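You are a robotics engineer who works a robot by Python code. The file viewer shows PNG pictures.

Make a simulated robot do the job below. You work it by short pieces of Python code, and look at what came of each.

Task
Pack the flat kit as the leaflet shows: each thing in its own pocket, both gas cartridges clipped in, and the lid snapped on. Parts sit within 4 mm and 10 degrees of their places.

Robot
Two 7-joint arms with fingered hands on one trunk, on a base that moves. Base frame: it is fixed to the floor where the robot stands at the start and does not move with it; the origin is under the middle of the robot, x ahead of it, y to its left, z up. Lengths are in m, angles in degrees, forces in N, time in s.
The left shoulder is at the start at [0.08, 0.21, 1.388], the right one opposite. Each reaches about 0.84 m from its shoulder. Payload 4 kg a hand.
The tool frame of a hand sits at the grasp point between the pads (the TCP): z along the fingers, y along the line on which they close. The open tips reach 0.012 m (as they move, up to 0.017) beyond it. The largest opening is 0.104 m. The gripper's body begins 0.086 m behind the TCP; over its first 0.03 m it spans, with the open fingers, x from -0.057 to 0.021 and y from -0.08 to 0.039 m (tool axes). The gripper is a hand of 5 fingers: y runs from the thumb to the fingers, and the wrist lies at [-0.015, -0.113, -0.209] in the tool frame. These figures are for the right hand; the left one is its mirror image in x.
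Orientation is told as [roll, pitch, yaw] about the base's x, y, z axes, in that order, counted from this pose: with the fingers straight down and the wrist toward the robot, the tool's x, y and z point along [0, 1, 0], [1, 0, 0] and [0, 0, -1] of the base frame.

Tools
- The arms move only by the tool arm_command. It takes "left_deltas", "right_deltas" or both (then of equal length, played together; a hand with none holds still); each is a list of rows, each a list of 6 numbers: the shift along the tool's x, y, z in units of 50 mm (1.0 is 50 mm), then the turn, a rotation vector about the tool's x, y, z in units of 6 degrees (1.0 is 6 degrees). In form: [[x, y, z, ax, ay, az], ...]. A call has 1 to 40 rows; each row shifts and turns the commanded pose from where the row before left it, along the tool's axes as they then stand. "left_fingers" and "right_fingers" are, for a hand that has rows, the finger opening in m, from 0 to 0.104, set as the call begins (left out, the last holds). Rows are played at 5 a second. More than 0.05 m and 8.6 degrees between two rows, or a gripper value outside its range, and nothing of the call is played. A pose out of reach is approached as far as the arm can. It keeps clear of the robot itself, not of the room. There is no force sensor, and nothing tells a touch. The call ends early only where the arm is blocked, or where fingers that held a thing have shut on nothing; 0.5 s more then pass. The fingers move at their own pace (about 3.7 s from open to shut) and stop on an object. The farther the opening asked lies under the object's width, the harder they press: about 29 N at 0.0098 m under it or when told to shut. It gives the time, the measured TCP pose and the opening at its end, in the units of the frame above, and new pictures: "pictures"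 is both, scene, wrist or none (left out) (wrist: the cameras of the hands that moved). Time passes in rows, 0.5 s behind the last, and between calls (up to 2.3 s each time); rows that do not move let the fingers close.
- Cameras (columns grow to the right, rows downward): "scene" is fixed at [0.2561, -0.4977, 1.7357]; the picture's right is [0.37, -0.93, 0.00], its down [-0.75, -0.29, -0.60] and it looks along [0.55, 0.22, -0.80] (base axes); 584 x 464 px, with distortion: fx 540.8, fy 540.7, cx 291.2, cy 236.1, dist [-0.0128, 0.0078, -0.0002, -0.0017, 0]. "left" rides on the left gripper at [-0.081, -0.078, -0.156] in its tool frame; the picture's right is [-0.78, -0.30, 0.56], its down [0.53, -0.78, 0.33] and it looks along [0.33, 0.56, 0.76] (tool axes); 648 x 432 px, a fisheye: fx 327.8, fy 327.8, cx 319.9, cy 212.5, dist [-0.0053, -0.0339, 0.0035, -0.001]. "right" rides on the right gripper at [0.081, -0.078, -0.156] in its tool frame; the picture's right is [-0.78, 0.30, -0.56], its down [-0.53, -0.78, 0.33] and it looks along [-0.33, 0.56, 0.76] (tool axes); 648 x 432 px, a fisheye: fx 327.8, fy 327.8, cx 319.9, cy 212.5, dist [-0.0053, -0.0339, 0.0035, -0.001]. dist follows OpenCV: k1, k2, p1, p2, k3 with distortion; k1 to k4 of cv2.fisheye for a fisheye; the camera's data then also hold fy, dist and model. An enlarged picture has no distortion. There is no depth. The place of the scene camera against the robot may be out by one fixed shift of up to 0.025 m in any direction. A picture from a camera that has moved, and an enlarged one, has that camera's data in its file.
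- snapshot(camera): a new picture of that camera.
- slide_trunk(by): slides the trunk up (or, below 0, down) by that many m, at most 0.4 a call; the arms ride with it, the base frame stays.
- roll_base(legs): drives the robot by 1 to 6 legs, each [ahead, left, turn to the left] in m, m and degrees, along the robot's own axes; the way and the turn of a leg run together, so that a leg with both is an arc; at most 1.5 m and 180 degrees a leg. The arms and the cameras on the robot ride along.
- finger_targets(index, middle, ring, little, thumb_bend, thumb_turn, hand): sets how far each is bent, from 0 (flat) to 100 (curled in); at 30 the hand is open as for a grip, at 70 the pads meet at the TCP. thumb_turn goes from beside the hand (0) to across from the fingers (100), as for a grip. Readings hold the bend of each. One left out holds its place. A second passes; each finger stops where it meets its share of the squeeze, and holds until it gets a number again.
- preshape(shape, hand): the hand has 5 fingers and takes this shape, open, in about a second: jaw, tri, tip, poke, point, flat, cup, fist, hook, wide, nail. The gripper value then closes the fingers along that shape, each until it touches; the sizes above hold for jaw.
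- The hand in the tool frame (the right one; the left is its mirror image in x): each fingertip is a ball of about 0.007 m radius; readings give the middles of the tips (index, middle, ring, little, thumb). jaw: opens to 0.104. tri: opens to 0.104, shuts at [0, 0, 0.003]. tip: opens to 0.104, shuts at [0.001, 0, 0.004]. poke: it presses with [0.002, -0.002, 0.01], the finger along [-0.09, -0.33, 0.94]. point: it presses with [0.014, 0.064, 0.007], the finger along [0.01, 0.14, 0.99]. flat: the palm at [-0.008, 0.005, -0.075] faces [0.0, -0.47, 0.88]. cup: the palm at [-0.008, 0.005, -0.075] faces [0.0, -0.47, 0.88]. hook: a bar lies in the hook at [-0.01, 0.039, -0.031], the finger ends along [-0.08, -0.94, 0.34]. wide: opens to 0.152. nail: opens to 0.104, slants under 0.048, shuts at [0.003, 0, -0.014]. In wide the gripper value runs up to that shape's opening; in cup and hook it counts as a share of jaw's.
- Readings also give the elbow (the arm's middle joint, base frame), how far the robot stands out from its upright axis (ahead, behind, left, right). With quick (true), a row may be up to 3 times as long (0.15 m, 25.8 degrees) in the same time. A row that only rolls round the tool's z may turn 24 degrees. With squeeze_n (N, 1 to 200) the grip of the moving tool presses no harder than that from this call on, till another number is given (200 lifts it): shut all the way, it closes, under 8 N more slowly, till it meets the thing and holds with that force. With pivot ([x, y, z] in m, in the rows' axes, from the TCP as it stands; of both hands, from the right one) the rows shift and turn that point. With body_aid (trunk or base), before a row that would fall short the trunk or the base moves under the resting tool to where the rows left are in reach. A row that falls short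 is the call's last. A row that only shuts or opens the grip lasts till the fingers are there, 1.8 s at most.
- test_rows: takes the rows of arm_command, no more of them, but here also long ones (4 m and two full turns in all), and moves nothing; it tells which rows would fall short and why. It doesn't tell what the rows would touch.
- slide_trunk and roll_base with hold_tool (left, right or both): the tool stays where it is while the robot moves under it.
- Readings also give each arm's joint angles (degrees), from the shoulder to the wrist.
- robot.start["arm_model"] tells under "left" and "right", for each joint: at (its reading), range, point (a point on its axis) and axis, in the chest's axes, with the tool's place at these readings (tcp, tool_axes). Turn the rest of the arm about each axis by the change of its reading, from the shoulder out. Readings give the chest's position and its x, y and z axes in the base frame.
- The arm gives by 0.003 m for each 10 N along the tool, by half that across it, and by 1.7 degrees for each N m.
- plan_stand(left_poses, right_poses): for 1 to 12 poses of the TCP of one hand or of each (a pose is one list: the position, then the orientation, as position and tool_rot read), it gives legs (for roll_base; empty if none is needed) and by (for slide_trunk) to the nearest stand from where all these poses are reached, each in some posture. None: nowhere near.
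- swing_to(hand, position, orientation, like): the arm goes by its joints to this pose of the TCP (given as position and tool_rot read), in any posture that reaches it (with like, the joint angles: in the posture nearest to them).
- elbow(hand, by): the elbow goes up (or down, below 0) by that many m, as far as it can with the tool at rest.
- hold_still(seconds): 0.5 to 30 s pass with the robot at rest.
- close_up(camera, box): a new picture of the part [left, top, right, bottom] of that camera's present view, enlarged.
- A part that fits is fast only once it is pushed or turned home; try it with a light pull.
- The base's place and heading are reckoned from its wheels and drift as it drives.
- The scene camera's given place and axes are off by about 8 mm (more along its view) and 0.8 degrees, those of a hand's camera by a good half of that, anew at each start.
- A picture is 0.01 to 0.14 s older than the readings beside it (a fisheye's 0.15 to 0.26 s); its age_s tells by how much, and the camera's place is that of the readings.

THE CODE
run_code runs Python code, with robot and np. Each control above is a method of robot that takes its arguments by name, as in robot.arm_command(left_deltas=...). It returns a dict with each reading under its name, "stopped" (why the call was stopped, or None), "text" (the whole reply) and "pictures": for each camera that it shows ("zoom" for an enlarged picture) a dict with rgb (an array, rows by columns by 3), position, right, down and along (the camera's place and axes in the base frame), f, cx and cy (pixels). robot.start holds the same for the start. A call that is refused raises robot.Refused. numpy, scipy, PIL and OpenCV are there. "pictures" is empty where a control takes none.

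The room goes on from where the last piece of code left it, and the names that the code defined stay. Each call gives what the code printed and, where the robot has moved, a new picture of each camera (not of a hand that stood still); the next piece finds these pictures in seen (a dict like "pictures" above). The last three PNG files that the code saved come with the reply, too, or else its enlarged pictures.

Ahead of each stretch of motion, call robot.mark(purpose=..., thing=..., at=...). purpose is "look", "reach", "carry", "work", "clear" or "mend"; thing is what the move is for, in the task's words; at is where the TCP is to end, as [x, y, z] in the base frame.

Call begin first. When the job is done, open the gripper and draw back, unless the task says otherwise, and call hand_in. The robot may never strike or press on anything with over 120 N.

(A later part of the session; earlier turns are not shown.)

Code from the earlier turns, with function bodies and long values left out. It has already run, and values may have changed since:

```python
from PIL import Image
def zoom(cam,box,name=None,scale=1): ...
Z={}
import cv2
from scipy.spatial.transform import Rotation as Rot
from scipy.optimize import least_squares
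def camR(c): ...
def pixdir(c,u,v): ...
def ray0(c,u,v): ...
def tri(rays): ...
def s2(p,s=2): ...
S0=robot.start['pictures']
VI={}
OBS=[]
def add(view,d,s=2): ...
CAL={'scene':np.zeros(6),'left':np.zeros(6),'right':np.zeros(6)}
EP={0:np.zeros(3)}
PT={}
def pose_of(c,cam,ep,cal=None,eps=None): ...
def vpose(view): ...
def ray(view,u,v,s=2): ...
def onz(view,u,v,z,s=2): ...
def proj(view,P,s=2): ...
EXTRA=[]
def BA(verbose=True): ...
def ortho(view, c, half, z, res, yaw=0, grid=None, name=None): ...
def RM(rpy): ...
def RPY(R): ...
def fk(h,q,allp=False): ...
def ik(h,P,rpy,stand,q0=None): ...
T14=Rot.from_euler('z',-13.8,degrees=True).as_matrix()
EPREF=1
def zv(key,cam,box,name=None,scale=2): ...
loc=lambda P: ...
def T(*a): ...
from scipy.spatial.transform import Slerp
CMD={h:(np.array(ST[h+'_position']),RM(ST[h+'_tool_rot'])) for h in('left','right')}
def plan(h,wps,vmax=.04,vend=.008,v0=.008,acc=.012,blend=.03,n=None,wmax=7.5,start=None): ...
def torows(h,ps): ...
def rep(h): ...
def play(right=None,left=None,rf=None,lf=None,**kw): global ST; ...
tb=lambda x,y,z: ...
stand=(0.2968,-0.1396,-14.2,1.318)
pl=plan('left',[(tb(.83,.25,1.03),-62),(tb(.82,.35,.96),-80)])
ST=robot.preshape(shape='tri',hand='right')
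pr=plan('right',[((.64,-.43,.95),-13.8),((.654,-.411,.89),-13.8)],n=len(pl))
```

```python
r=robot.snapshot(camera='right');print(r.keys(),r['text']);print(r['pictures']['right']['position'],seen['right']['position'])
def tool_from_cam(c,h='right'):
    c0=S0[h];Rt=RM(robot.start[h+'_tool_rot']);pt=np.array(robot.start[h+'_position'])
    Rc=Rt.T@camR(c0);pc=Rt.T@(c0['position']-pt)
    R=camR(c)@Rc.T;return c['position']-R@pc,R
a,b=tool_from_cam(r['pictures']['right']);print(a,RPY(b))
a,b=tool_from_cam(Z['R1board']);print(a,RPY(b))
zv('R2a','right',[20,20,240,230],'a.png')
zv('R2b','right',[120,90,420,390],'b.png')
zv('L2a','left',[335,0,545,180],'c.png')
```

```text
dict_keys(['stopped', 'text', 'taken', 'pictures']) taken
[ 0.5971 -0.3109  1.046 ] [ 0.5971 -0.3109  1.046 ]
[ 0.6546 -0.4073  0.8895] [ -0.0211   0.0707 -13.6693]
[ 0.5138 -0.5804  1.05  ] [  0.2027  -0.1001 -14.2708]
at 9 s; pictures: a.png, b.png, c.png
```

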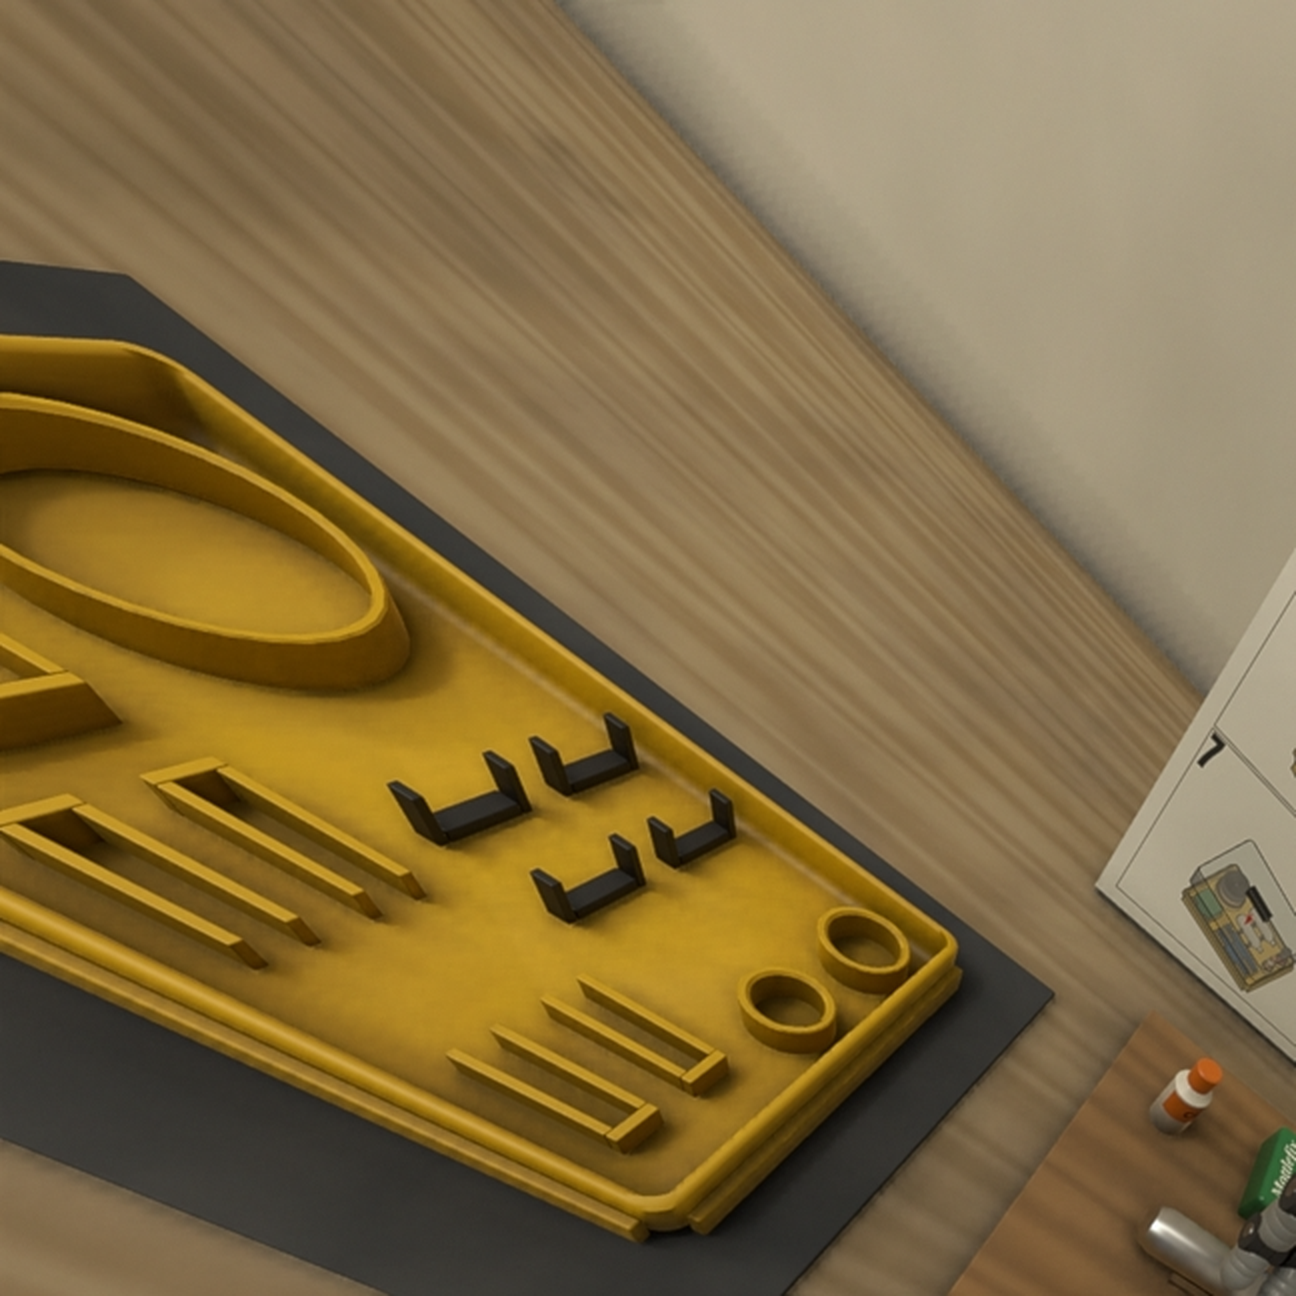

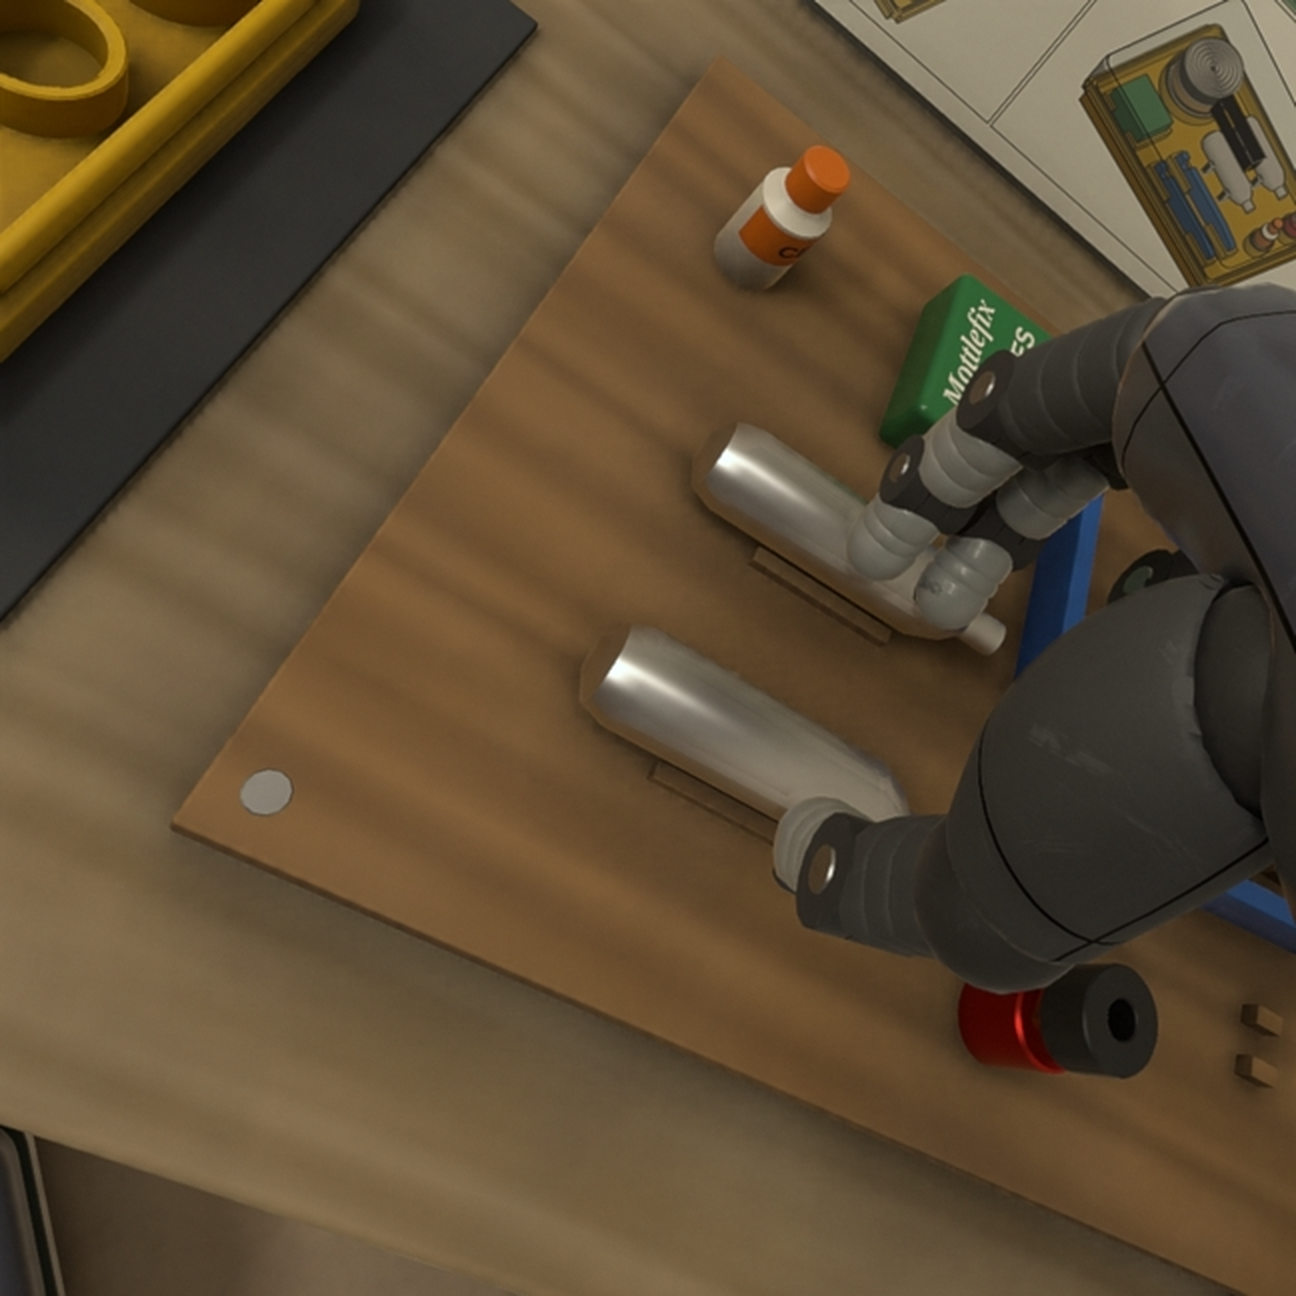

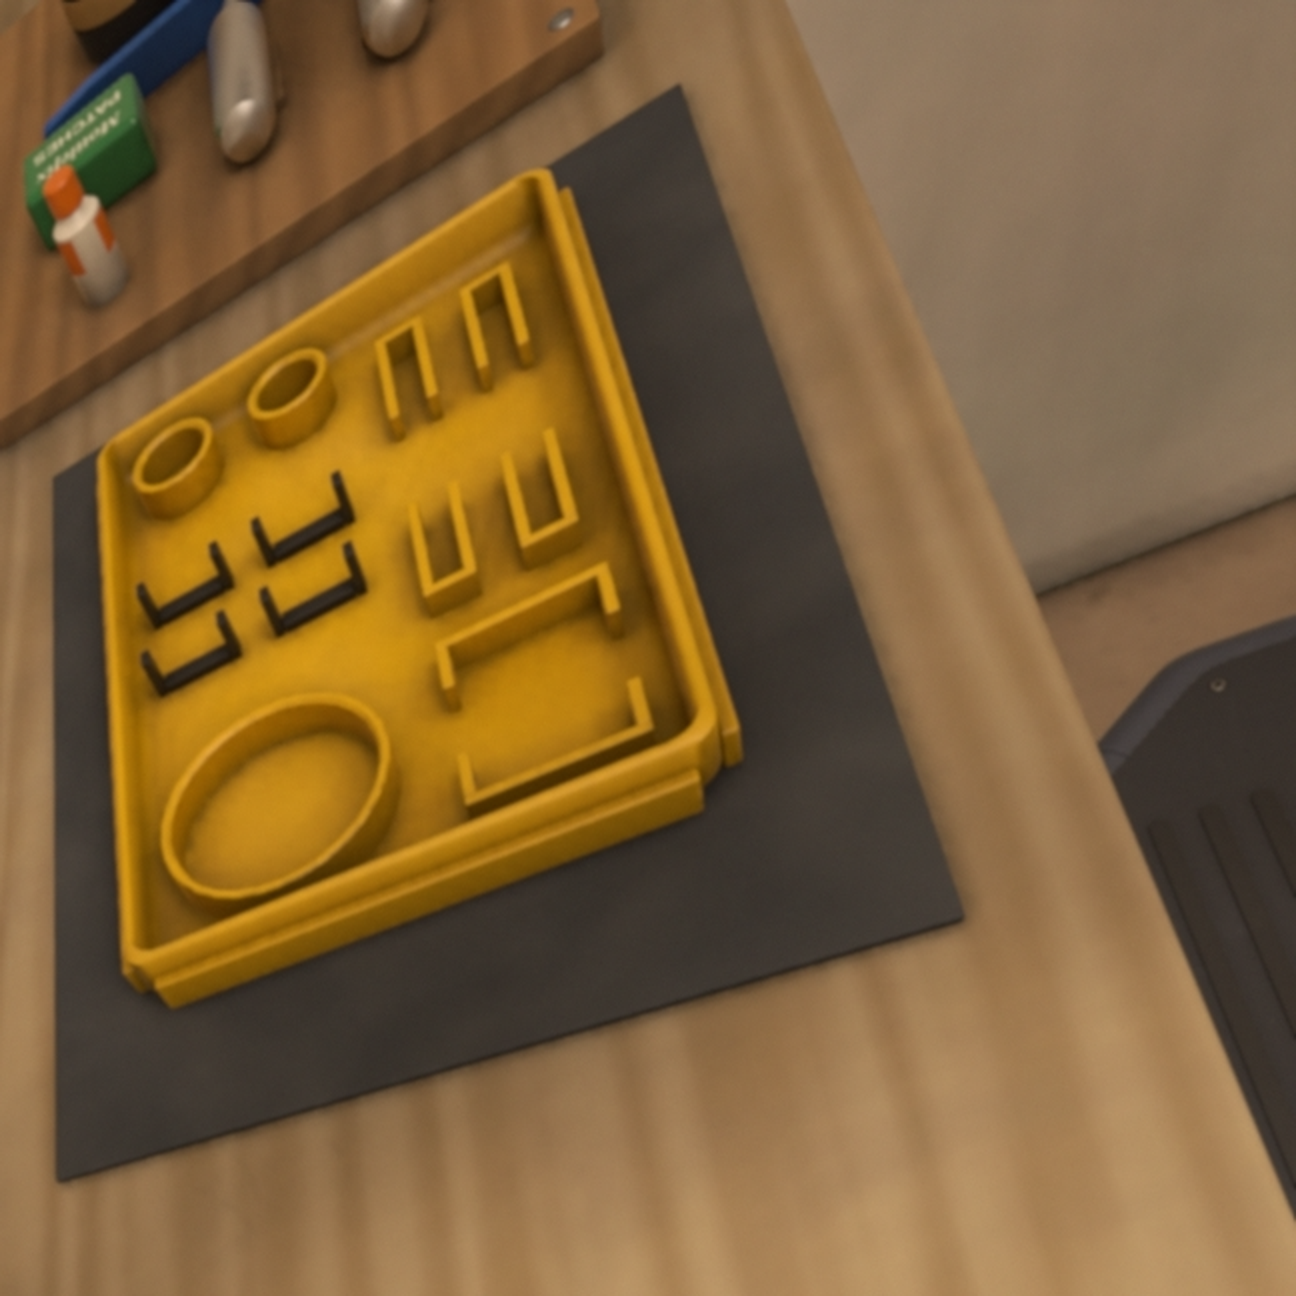

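```python
add('R2a',{'mFL':(127,274),'mFR':(1055,993),'lfBL':(1095,886),'cap':(1210,1070),'k1':(612,718),'k2':(540,742),'k3':(493,757),'k4':(400,787),'k5':(719,795),'k6':(657,822),'k7':(622,841),'k8':(543,876),'rI':(863,940),'rC':(786,1001),'l2FR':(728,1057),'l1FR':(661,1111),'l2FL':(210,757),'l1FL':(67,794),'pFR':(83,680),'k8f':(571,924),'k4f':(442,846)})
add('R2b',{'mFR':(538,24),'bFL':(718,55),'bNL':(171,822),'screwL':(266,792),'cap':(827,169),'infTop':(1122,1020),'lfA':(990,124)})
add('L2a',{'mFL':(58,1180),'mNL':(963,916),'mNR':(680,85),'mFR':(53,477),'screwL':(561,20),'bNL':(599,16),'cap':(59,178),'rI':(173,453),'rC':(287,384),'rT':(277,797),'l2FR':(374,341),'l1FR':(458,286),'l2FL':(423,597),'l1FL':(522,546),'pFL':(466,808),'pFR':(435,643),'k1':(145,656),'k2':(221,616),'k3':(264,593),'k4':(348,548),'k5':(141,587),'k6':(214,547),'k7':(256,522),'k8':(336,477)})
SH={}  # per-shot corrections
shot=lambda v:(VI[v][0],)+tuple(np.round(Z[v]['position'],4))
def vpose(view,cal=None,eps=None,sh=None):
    p,R=pose_of(Z[view],*VI[view],cal,eps);d=(SH if sh is None else sh).get(shot(view))
    if d is not None: p=p+d[:3];R=cv2.Rodrigues(np.array(d[3:]))[0]@R
    return p,R
LEVEL=[['mFL','mNL','mNR','mFR'],['bFL','bNL','bFR','bNR'],['l2FR','l1FR','l2FL','l1FL'],['pFL','pFR'],['k%d'%i for i in range(1,9)],['rI','rC']]
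OBS[:]=[o for o in OBS if o[1]!='rT' or o[0]=='tray'];OBS[:]=[o for o in OBS if o[1]!='rT'];PT.pop('rT')
TIPOBS=[]  # (view, tool-frame point, dir)
def tipobs(view,h,i,uv): TIPOBS.append((h,np.array(Z[view]['st'][h+'_fingertips'][i]),pixdir(Z[view],*s2(uv))))
tipobs('R2b','right',0,(880,545));tipobs('R2b','right',1,(947,595))
MOUNT={'right':(np.array([.081,-.078,-.156]),None),'left':(np.array([-.081,-.078,-.156]),None)}
for h,vs in(('right',['R1board','R2a']),('left',['L1','L2a'])):
    L=[(S0[h],robot.start)]+[(Z[v],Z[v]['st']) for v in vs]
    Rm=Rot.from_matrix([RM(s[h+'_tool_rot']).T@camR(c) for c,s in L]).mean().as_matrix()
    pm=np.array([RM(s[h+'_tool_rot']).T@(c['position']-s[h+'_position']) for c,s in L]);print(pm,Rm.T)
    MOUNT[h]=(MOUNT[h][0],Rm)
def BA(verbose=True):
    names=sorted({o[1] for o in OBS})
    for n in names:
        if n not in PT:
            rs=[]
            for o in OBS:
                if o[1]==n:
                    p,R=vpose(o[0]);rs.append((p,R@o[2]))
            PT[n]=tri(rs)[0] if len(rs)>1 and np.ptp([r[0] for r in rs],axis=0).max()>.02 else rs[0][0]+rs[0][1]*(0.84-rs[0][0][2])/rs[0][1][2]
    es=[e for e in EP if e!=EPREF]
    views=sorted({o[0] for o in OBS});shots=sorted({shot(v) for v in views if VI[v][0]!='scene'})
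    x0=np.concatenate([CAL['scene'],CAL['left'],CAL['right']]+[EP[e] for e in es]+[SH.get(s,np.zeros(6)) for s in shots]+[PT[n] for n in names])
    vi=np.array([views.index(o[0]) for o in OBS]);ni=np.array([names.index(o[1]) for o in OBS]);D=np.array([o[2] for o in OBS])
    sg=np.array([{'scene':.0003,'right':.0009,'left':.0014}[VI[o[0]][0]] for o in OBS])
    k0=18+3*len(es);k1=k0+6*len(shots)
    def unp(x):
        cal={'scene':x[:6],'left':x[6:12],'right':x[12:18]}
        eps={EPREF:np.zeros(3)};eps.update({e:x[18+3*i:21+3*i] for i,e in enumerate(es)})
        return cal,eps,dict(zip(shots,x[k0:k1].reshape(-1,6))),x[k1:].reshape(-1,3)
    def f(x,det=False):
        cal,eps,sh,P=unp(x)
        ps=[vpose(v,cal,eps,sh) for v in views]
        pp=np.array([a[0] for a in ps])[vi];RR=np.array([a[1] for a in ps])[vi]
        q=np.einsum('ni,nij->nj',P[ni]-pp,RR);dist=np.linalg.norm(q,axis=1);q/=dist[:,None]
        e=(q-D)
        if det: return np.linalg.norm(e,axis=1)*dist
        r=[(e/sg[:,None]).ravel()]
        r.append(cal['scene']/np.array([.014,.014,.018,.01,.01,.01]))
        for c in('left','right'): r.append(cal[c]/np.array([.003,.003,.004,.008,.008,.008]))
        for e_ in es: r.append(eps[e_]/np.array([.02,.02,.03]))
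        r.append((x[k0:k1].reshape(-1,6)/np.array([.001]*3+[.002]*3)).ravel())
        for L in LEVEL:
            zz=np.array([P[names.index(n),2] for n in L if n in names]);r.append((zz-zz.mean())/.0002)
        r.append((P[:,2]-.85)/1.)
        for h,pt,d in TIPOBS:
            pm,Rm=MOUNT[h];c=cal[h];q=(pt-pm-Rm@c[:3])@(Rm@cv2.Rodrigues(np.array(c[3:]))[0]);r.append((q/np.linalg.norm(q)-d)/.005)
        for fn in EXTRA: r.append(fn(cal,eps,dict(zip(names,P))))
        return np.concatenate(r)
    s=least_squares(f,x0,loss='soft_l1',f_scale=2,x_scale=.01,max_nfev=25)
    cal,eps,sh,P=unp(s.x);CAL.update(cal);EP.update(eps);SH.update(sh);PT.update(dict(zip(names,P)))
    e=f(s.x,True)
    cov=np.linalg.pinv(s.jac.T@s.jac);sd=np.sqrt(np.diag(cov))
    if verbose:
        print('cost',s.cost,'rms mm',1000*np.sqrt((e**2).mean()))
        for i,c in enumerate(CAL): print(c,CAL[c][:3]*1000,np.degrees(CAL[c][3:]),'sd',sd[6*i:6*i+3]*1000,np.degrees(sd[6*i+3:6*i+6]))
        print(EP, 'pt sd',sd[-3:]*1000)
        for k in shots: print(k[0],np.array(k[1:]),SH[k][:3]*1000,np.degrees(SH[k][3:]))
        for i in np.argsort(-e)[:4]: print(OBS[i][:2],round(e[i]*1000,2))
BA()
for n in PT: print(n,PT[n])
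```

```text
[[ 0.08   -0.0788 -0.1565]
 [ 0.0816 -0.0772 -0.1566]
 [ 0.0805 -0.0784 -0.1541]] [[-0.7756  0.2969 -0.5571]
 [-0.5356 -0.7766  0.3318]
 [-0.3341  0.5557  0.7613]]
[[-0.0809 -0.0767 -0.1579]
 [-0.0809 -0.0777 -0.1563]
 [-0.0815 -0.0789 -0.1563]] [[-0.7759 -0.2964  0.5568]
 [ 0.5352 -0.7766  0.3324]
 [ 0.3339  0.556   0.7612]]
cost 63.93272665616438 rms mm 0.45290442268394976
scene [11.7707 -1.1331 17.0741] [-0.4772 -0.0555 -0.7166] sd [3.0722 2.6773 2.608 ] [0.1414 0.146  0.1456]
left [0.4201 5.0942 1.2805] [-0.4031 -0.1235  0.6274] sd [1.6765 1.2779 2.1505] [0.1328 0.1507 0.1506]
right [ 1.3176  0.8052 -2.328 ] [ 0.0047  0.3114 -0.1377] sd [0.8304 0.9139 2.574 ] [0.1435 0.1173 0.1402]
{0: array([-0.0044, -0.0012,  0.0009]), 1: array([0., 0., 0.])} pt sd [1.6834 1.4961 2.5201]
left [ 0.5122 -0.0946  1.3064] [-0.3077 -0.072  -0.0371] [ 0.0355  0.0078 -0.0281]
left [ 0.7663 -0.3551  1.2352] [-0.1072  0.1304 -0.0917] [-0.0129 -0.0184  0.009 ]
left [0.7857 0.2092 1.1169] [ 0.2143 -0.0999 -0.1004] [0.0384 0.0028 0.0095]
right [ 0.2432 -0.2942  1.2774] [ 0.2965  0.0689 -0.0196] [ 0.0113 -0.0221  0.0194]
right [ 0.4567 -0.4839  1.2066] [-0.4744 -0.2953  0.5117] [-0.0548  0.0325  0.0173]
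right [ 0.5971 -0.3109  1.046 ] [ 0.3195  0.3078 -0.2134] [ 0.029  -0.0233 -0.0286]
('Lboard', 'bFL') 2.0
('L1', 'l1FL') 1.65
('Lboard', 'tubeTop') 1.17
('L1', 'rI') 1.15
bFL [ 0.8413 -0.3668  0.8281]
bFR [ 0.7715 -0.6575  0.8281]
bNL [ 0.619  -0.3125  0.8281]
bNR [ 0.5484 -0.6037  0.8281]
cap [ 0.7787 -0.3868  0.8715]
infTop [ 0.6095 -0.4844  0.871 ]
l1FL [ 0.7181 -0.1177  0.8325]
l1FR [ 0.6926 -0.2329  0.8324]
l2FL [ 0.7434 -0.1233  0.8324]
l2FR [ 0.7182 -0.2382  0.8324]
lfA [ 0.8799 -0.4605  0.8282]
lfB [ 0.9198 -0.471   0.9042]
lfBL [ 0.912  -0.3208  0.8214]
lfC [ 0.8467 -0.5914  0.8282]
lfD [ 0.9296 -0.612   0.9798]
lfTL [ 1.0565 -0.3587  1.0813]
mFL [ 0.9021 -0.0114  0.8192]
mFR [ 0.8268 -0.3214  0.8192]
mNL [0.6897 0.0408 0.8193]
mNR [ 0.6144 -0.2692  0.8192]
pFL [ 0.7608 -0.045   0.8335]
pFR [ 0.7478 -0.103   0.8336]
rC [ 0.7451 -0.2443  0.8362]
rI [ 0.7854 -0.2529  0.8362]
screwL [ 0.6261 -0.324   0.8289]
screwR [ 0.5602 -0.597   0.827 ]
tubeTop [ 0.7141 -0.5584  0.8693]
k1 [ 0.8187 -0.1662  0.8395]
k2 [ 0.7935 -0.1606  0.8395]
k3 [ 0.7796 -0.1574  0.8395]
k4 [ 0.7546 -0.1518  0.8395]
k4f [ 0.7538 -0.1541  0.8231]
k5 [ 0.8117 -0.1976  0.8395]
k6 [ 0.7866 -0.1919  0.8395]
k7 [ 0.7728 -0.1891  0.8395]
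k8 [ 0.7476 -0.1833  0.8395]
k8f [ 0.7463 -0.1859  0.8241]
at 9 s; pictures: none, as the robot has not moved
```

```python
def Rz(a): return Rot.from_euler('z',a,degrees=True).as_matrix()
def circ(c,r,n=40,ax=2):
    t=np.linspace(0,2*np.pi,n+1);a,b=r*np.cos(t),r*np.sin(t);o=0*t
    return np.array(c)+np.stack({2:[a,b,o],1:[a,o,b],0:[o,a,b]}[ax],1)
def rect(c,hx,hy): return np.array(c)+np.array([[hx,hy,0],[hx,-hy,0],[-hx,-hy,0],[-hx,hy,0],[hx,hy,0]])
def boxl(hx,hy,z0,z1):
    a,b=rect([0,0,z0],hx,hy),rect([0,0,z1],hx,hy);return [a,b]+[np.array([a[i],b[i]]) for i in range(4)]
def draw(view,groups,name,s=2,crop=None):
    im=Image.fromarray(Z[view]['rgb']);im=np.array(im.resize((int(im.width*s),int(im.height*s)),Image.LANCZOS))
    p,R=vpose(view)
    for ls,col in groups:
        for l in ls:
            l=np.atleast_2d(l)
            if (((l-p)@R)[:,2]<.01).any(): continue
            uv=np.clip(proj(view,l,s),-1e5,1e5)
            if len(l)==1: cv2.circle(im,tuple((uv[0]*16).astype(int)),40,col,1,cv2.LINE_AA,4)
            else: cv2.polylines(im,[(uv*16).astype(np.int32)],False,col,1,cv2.LINE_AA,4)
    im=Image.fromarray(im)
    if crop: im=im.crop(crop)
    if name: im.save(name)
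    return im
d=(PT['l1FL']-PT['l1FR']+PT['l2FL']-PT['l2FR']);tyaw=np.degrees(np.arctan2(d[1],d[0]))-90;print(tyaw)
kc=np.mean([PT['k%d'%i] for i in range(1,9)],0);TC=kc-Rz(tyaw)@[.03,-.018,0];TC[2]=.8192;print(TC)
ortho('tray',TC,(.09,.13),.8324,.0002,yaw=tyaw,grid=.01,name='a.png')
for n in PT:
    if n[0] in 'krpl' and n[1]!='f': print(n,Rz(tyaw).T@(PT[n]-TC))
ortho('board',(0.70,-0.48),(.11,.135),.8391,.0002,grid=.01,name='b.png')
```

```text
-12.427422978917619
[ 0.7577 -0.1507  0.8192]
l1FL [-0.0458  0.0237  0.0133]
l1FR [-0.0459 -0.0942  0.0132]
l2FL [-0.0198  0.0237  0.0132]
l2FR [-0.0197 -0.0939  0.0132]
pFL [-0.0198  0.1039  0.0143]
pFR [-0.0199  0.0445  0.0144]
rC [ 0.0079 -0.0941  0.017 ]
rI [ 0.049  -0.0938  0.017 ]
k1 [ 0.0629 -0.002   0.0203]
k2 [ 0.0371 -0.002   0.0203]
k3 [ 0.0228 -0.0019  0.0203]
k4 [-0.0028 -0.0018  0.0203]
k4f [-0.0031 -0.0041  0.0039]
k5 [ 0.0628 -0.0342  0.0203]
k6 [ 0.0371 -0.034   0.0203]
k7 [ 0.023  -0.0342  0.0203]
k8 [-0.0029 -0.034   0.0203]
k8f [-0.0035 -0.0368  0.0049]
at 9 s; pictures: a.png, b.png
```

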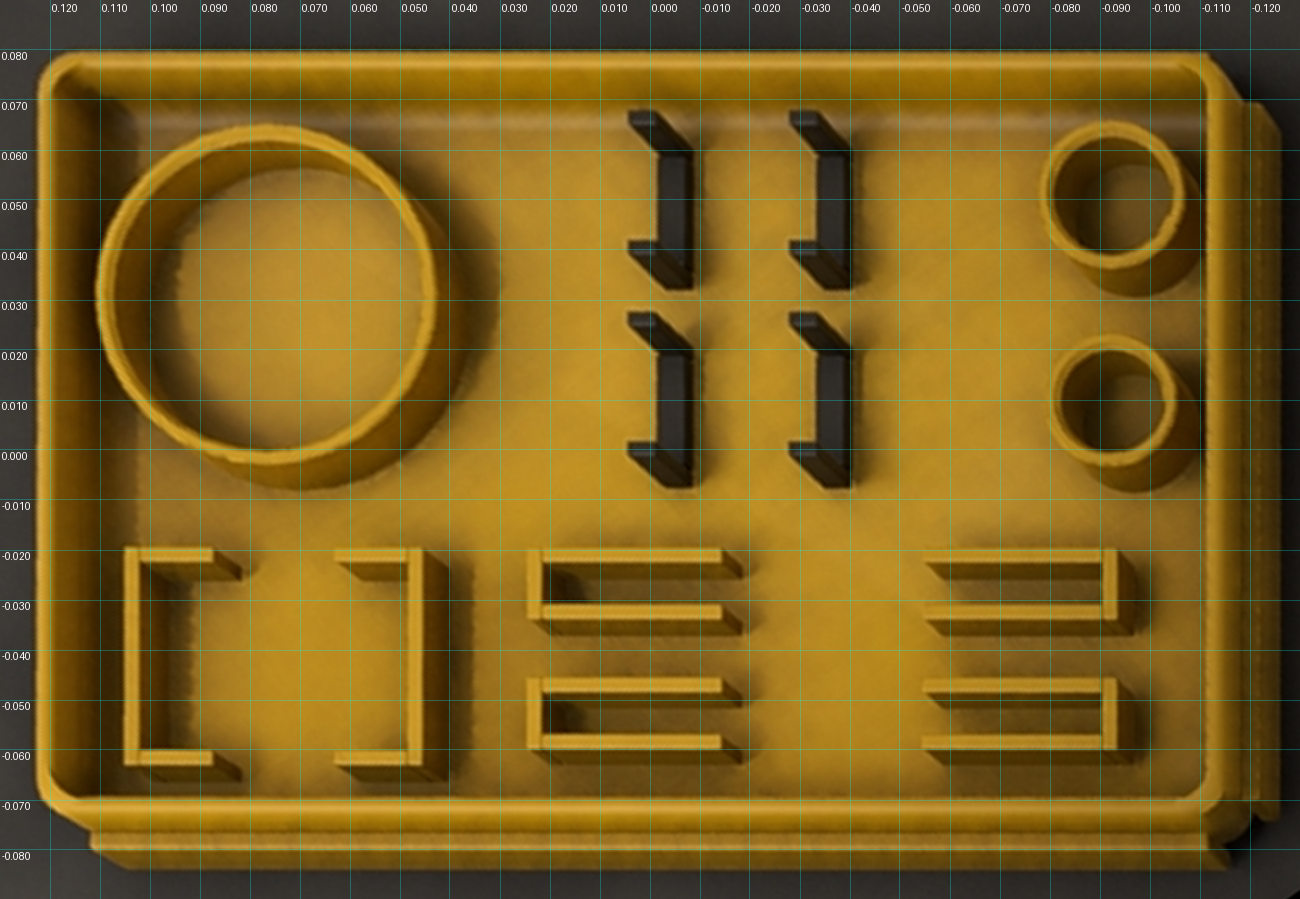

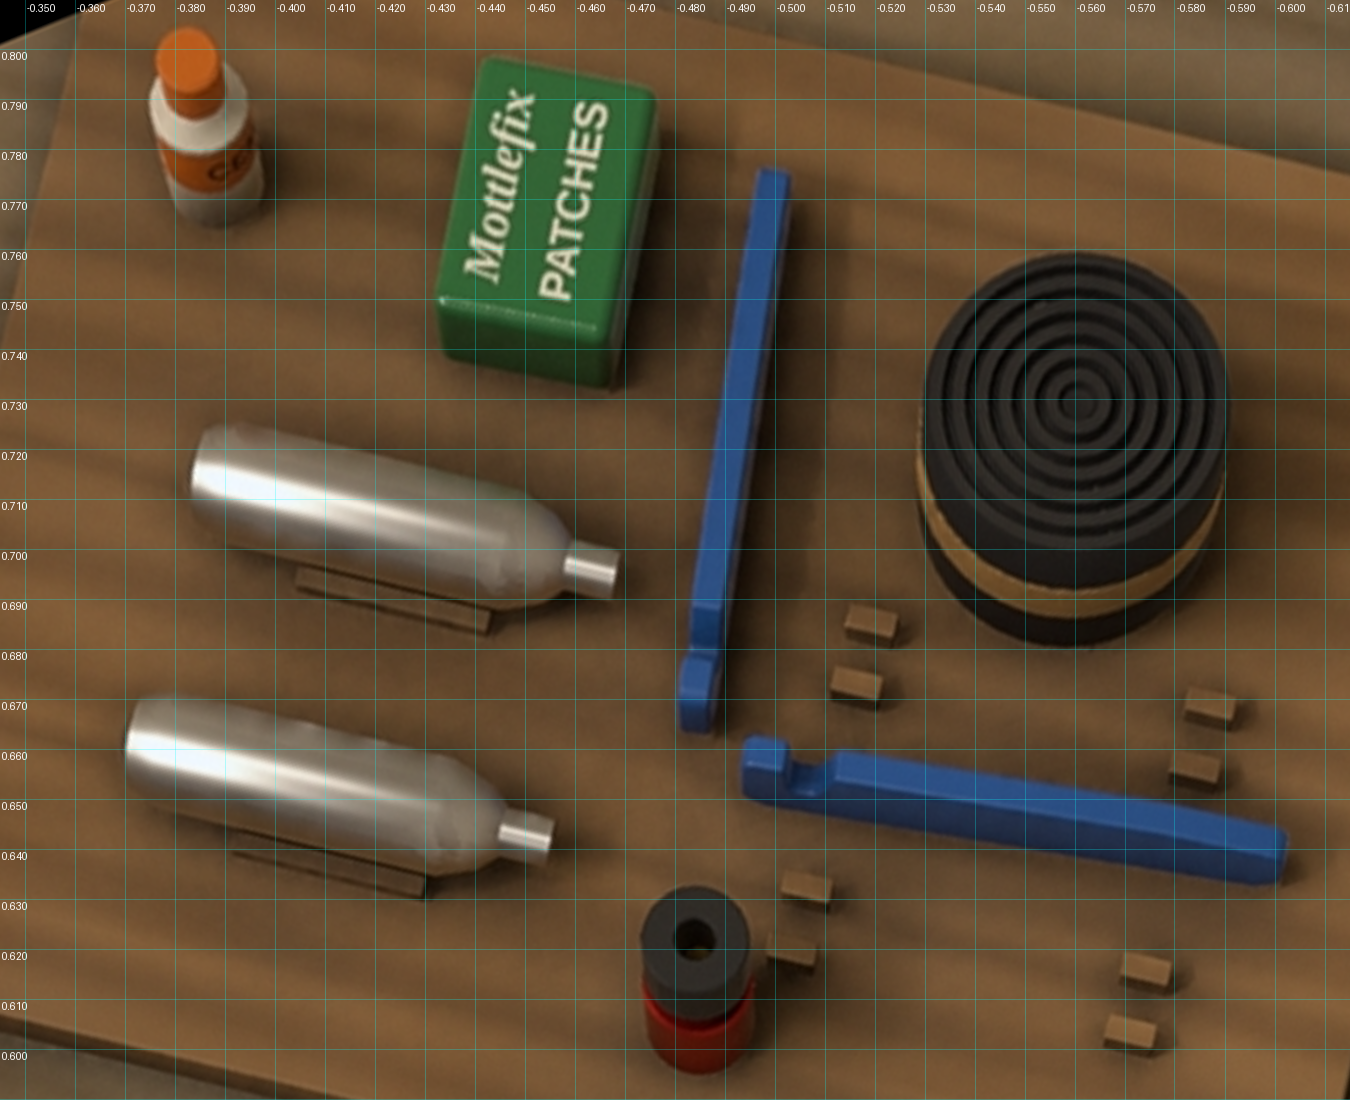

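```python
def traymodel():
    L=[]
    for x in(-.027,-.053):
        for s in(1,-1):
            y0=-.035+s*.020;yo=-.035+s*.059;yi=-.035+s*.056
            L.append(np.array([[x+.0071,y0],[x+.0071,yo],[x-.0071,yo],[x-.0071,y0],[x-.0041,y0],[x-.0041,yi],[x+.0041,yi],[x+.0041,y0],[x+.0071,y0]]));L[-1]=np.c_[L[-1],[.0132]*9]
    for s in(1,-1):
        x=-.042;y0=.074+s*.012;yo=.074+s*.030;yi=.074+s*.027
        L.append(np.array([[x+.022,y0],[x+.022,yo],[x-.022,yo],[x-.022,y0],[x-.019,y0],[x-.019,yi],[x+.019,yi],[x+.019,y0],[x+.022,y0]]));L[-1]=np.c_[L[-1],[.0142]*9]
    for c,r in(((.029,.074,.016),.031),((.049,-.094,.0172),.012),((.008,-.094,.0172),.0105)):
        L+= [circ(c,r),circ(c,r+.003)]
    for x in(.063,.037,.023,-.003):
        for y in(-.002,-.034): L.append(rect([x,y,.0203],.0015,.003))
    for s in (1,-1):
        L.append(np.array([[s*.0735,.108,.0205],[s*.0735,-.108,.0205]]));L.append(np.array([[.065,s*.1165,.0205],[-.065,s*.1165,.0205]]))
    return L
TRAY=(TC.copy(),Rz(tyaw))
def X(pose,ls): return [l@pose[1].T+pose[0] for l in ls]
tw=lambda x,y,z:TRAY[0]+TRAY[1]@np.array([x,y,z])
MOD={}
MOD['cart']=[circ([0,y,0],r,24,1) for y,r in((.044,.004),(.041,.009),(.034,.011),(0,.011),(-.022,.011),(-.034,.0047),(-.044,.0047))]+[np.array([[0,.044,0],[0,-.044,0]])]
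prof=np.array([[.055,.003],[.055,.015],[.052,.018],[.046,.018],[.046,.012],[.041,.012],[.036,.018],[-.036,.018],[-.055,.013],[-.055,.004],[-.052,0],[.052,0],[.055,.003]])
MOD['lever']=[np.c_[[s*.003]*len(prof),prof] for s in(1,-1)]
MOD['box']=boxl(.018,.026,0,.022)
MOD['tube']=[circ([0,0,0],.03),circ([0,0,.041],.03),circ([0,0,.041],.004)]
MOD['inf']=[circ([0,0,0],.011),circ([0,0,.024],.011),circ([0,0,.043],.0105),circ([0,0,.043],.004)]
MOD['cem']=[circ([0,0,0],.0095),circ([0,0,.029],.0095),circ([0,0,.0435],.006)]
ZB=.8281
OB={'cB':('cart',(np.array([.6512,-.4127,ZB+.011]),Rz(-13.4))),'cA':('cart',(np.array([.7048,-.4256,ZB+.011]),Rz(-13.4))),
'lA':('lever',(np.array([.7195,-.4918,ZB]),Rz(81.5))),'lB':('lever',(np.array([.6468,-.5478,ZB]),Rz(-8.7))),
'box':('box',(np.array([.7668,-.4553,ZB]),Rz(79.2))),'tube':('tube',(np.array([.7141,-.5584,ZB]),Rz(0))),
'inf':('inf',(np.array([.6095,-.4844,ZB]),Rz(0))),'cem':('cem',(np.array([.7787,-.3872,ZB]),Rz(0)))}
def allm(keys=None): return sum([X(OB[k][1],MOD[OB[k][0]]) for k in (keys or OB)],[])
def fixedl(): return [np.array([PT[n] for n in('mFL','mFR','mNR','mNL','mFL')]),np.array([PT[n] for n in('bFL','bFR','bNR','bNL','bFL')])]
G=(0,255,0);C=(0,255,255);M=(255,0,255)
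draw('R2a',[(X(TRAY,traymodel())+fixedl(),C),(allm(),G)],'a.png',crop=(0,300,1296,1296))
draw('R1board',[(allm(),G)],'b.png',crop=(250,200,1200,1000))
draw('board',[(allm(),G)],'c.png',crop=(150,0,1000,800))
```

```text
at 9 s; pictures: a.png, b.png, c.png
```

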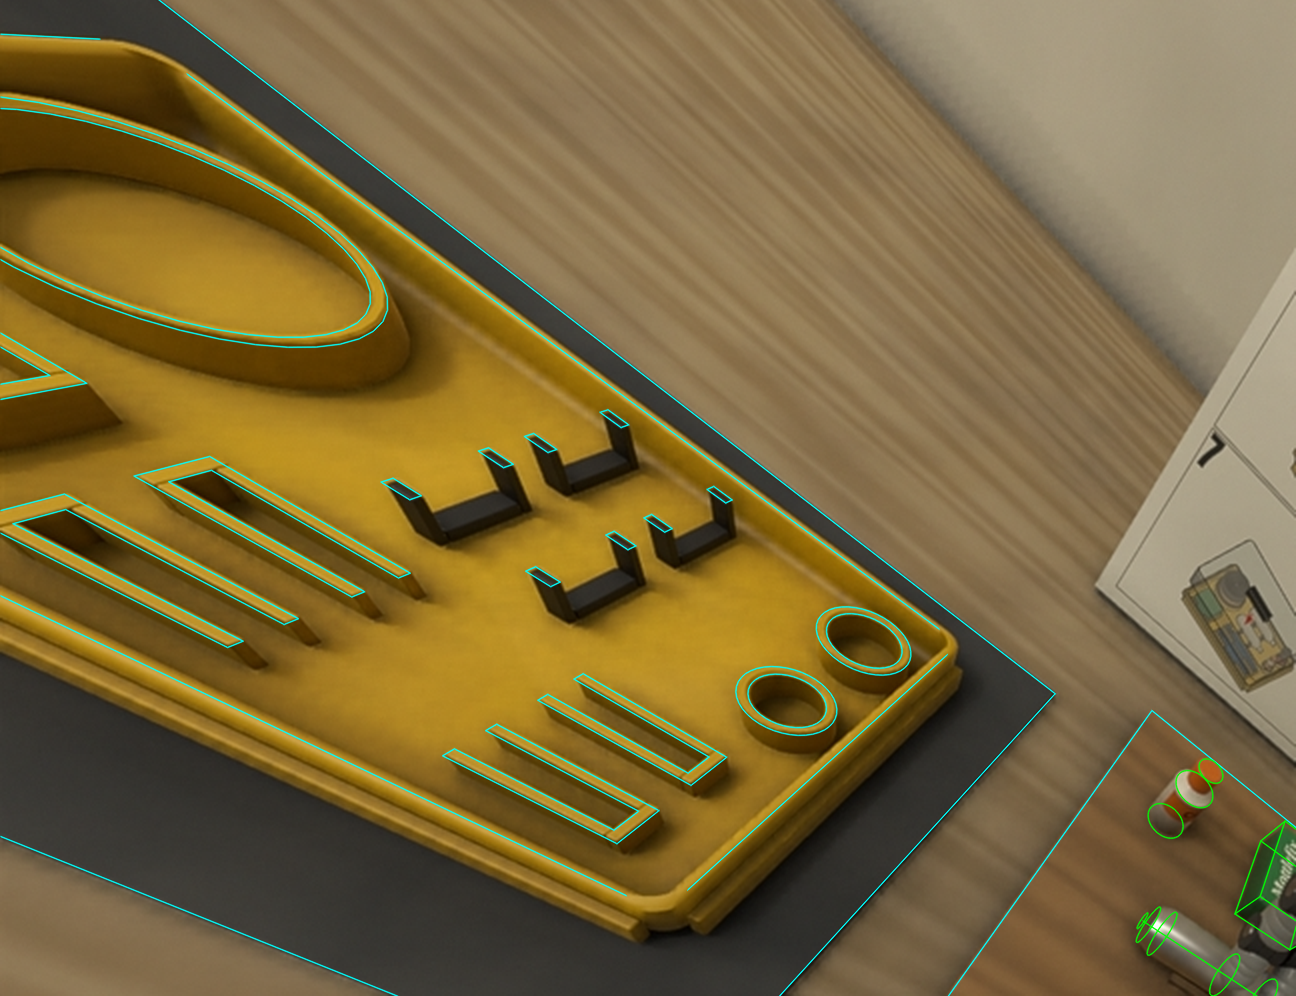

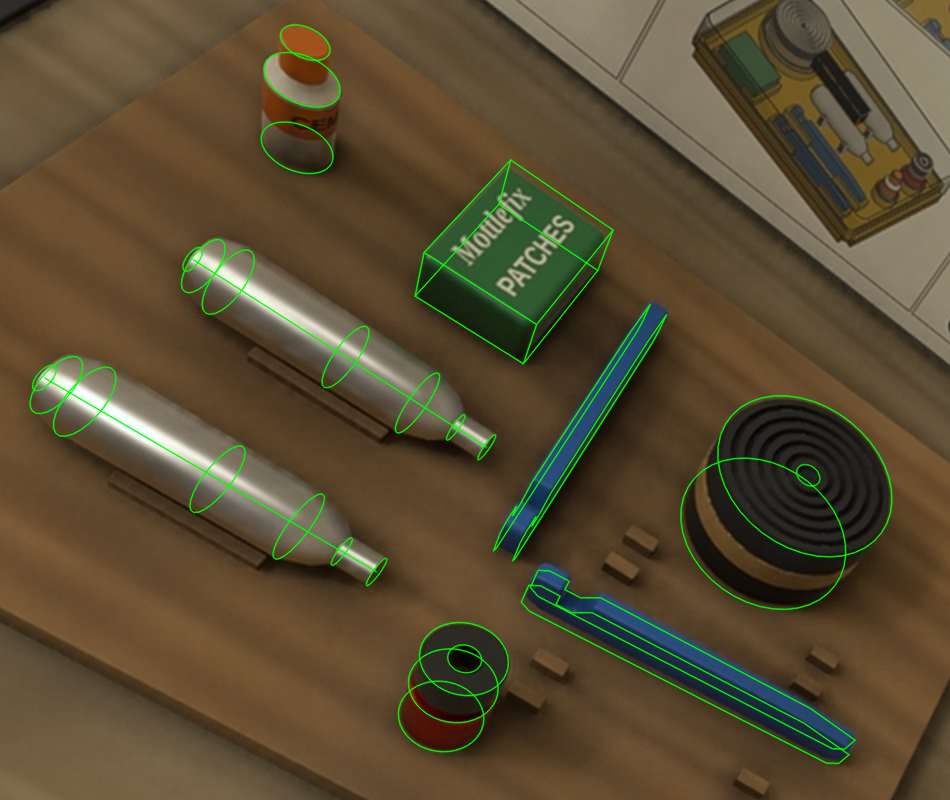

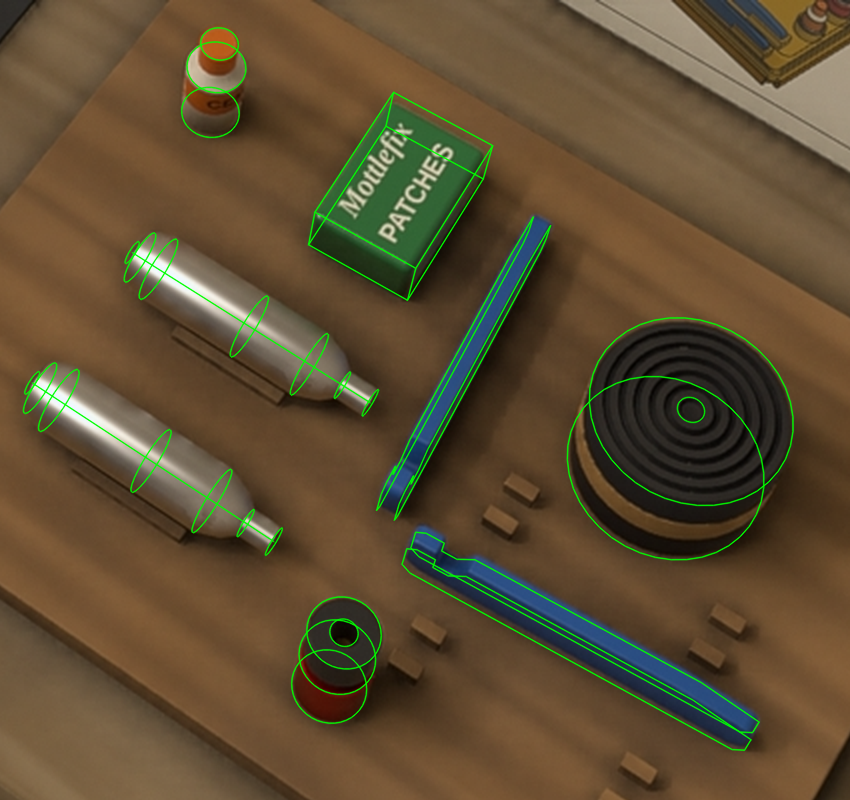

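```python
def toolpose(view):
    h=VI[view][0];p,R=vpose(view);pm,Rm=MOUNT[h];c=CAL[h]
    Rt=R@(Rm@cv2.Rodrigues(np.array(c[3:]))[0]).T
    return p-Rt@(pm+Rm@c[:3]),Rt
a,b=toolpose('R2b');print(a,RPY(b))
CMD['right']=(a,b)
a,b=toolpose('L2a');print(a,RPY(b));CMD['left']=(a,b)
g=OB['cB'][1][0]+Rz(-13.4)@[0.0005,.001,.0055]
play(right=plan('right',[(g+[0,0,.02],-13.4),(g,-13.4)],vmax=.02,vend=.005),rf=.036)
zv('R3','right',[120,90,420,390])
draw('R3',[(allm(['cA','cB','cem']),G),(fixedl(),C)],'a.png')
a,b=toolpose('R3');print(a,RPY(b),g)
```

```text
[ 0.6535 -0.4076  0.8895] [  0.0188   0.1981 -13.6846]
[0.8788 0.1459 0.9607] [ -0.1304  -0.052  -80.1362]
right t 10.2 stop None pos [0.6507, -0.4126, 0.8465] rot [-0.1, -0.1, -13.8] err mm [-1.2 -0.8  1.9] cmdrot [  0.    0.  -13.4] w 0.0364
  tips [[0.0094, 0.0251, 0.0049], [-0.0082, 0.0228, 0.0029], [-0.0248, -0.0068, -0.0544], [-0.0356, -0.0079, -0.0615], [-0.0004, -0.0255, 0.0027]] bend [57.0, 58.0, 95.0, 96.0, 56.0, 100.0] q [12.6, -12.0, -13.4, 103.1, -2.9, -54.1, 0.1] chest [0.2962, -0.137, 1.317]
["right joints allow a turn about the tool's z of: [100.0, -210.0]"]
[ 0.6519 -0.4129  0.8452] [ -0.1292  -0.3109 -13.8258] [ 0.6519 -0.4118  0.8446]
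at 10 s; pictures: scene, right, a.png
```

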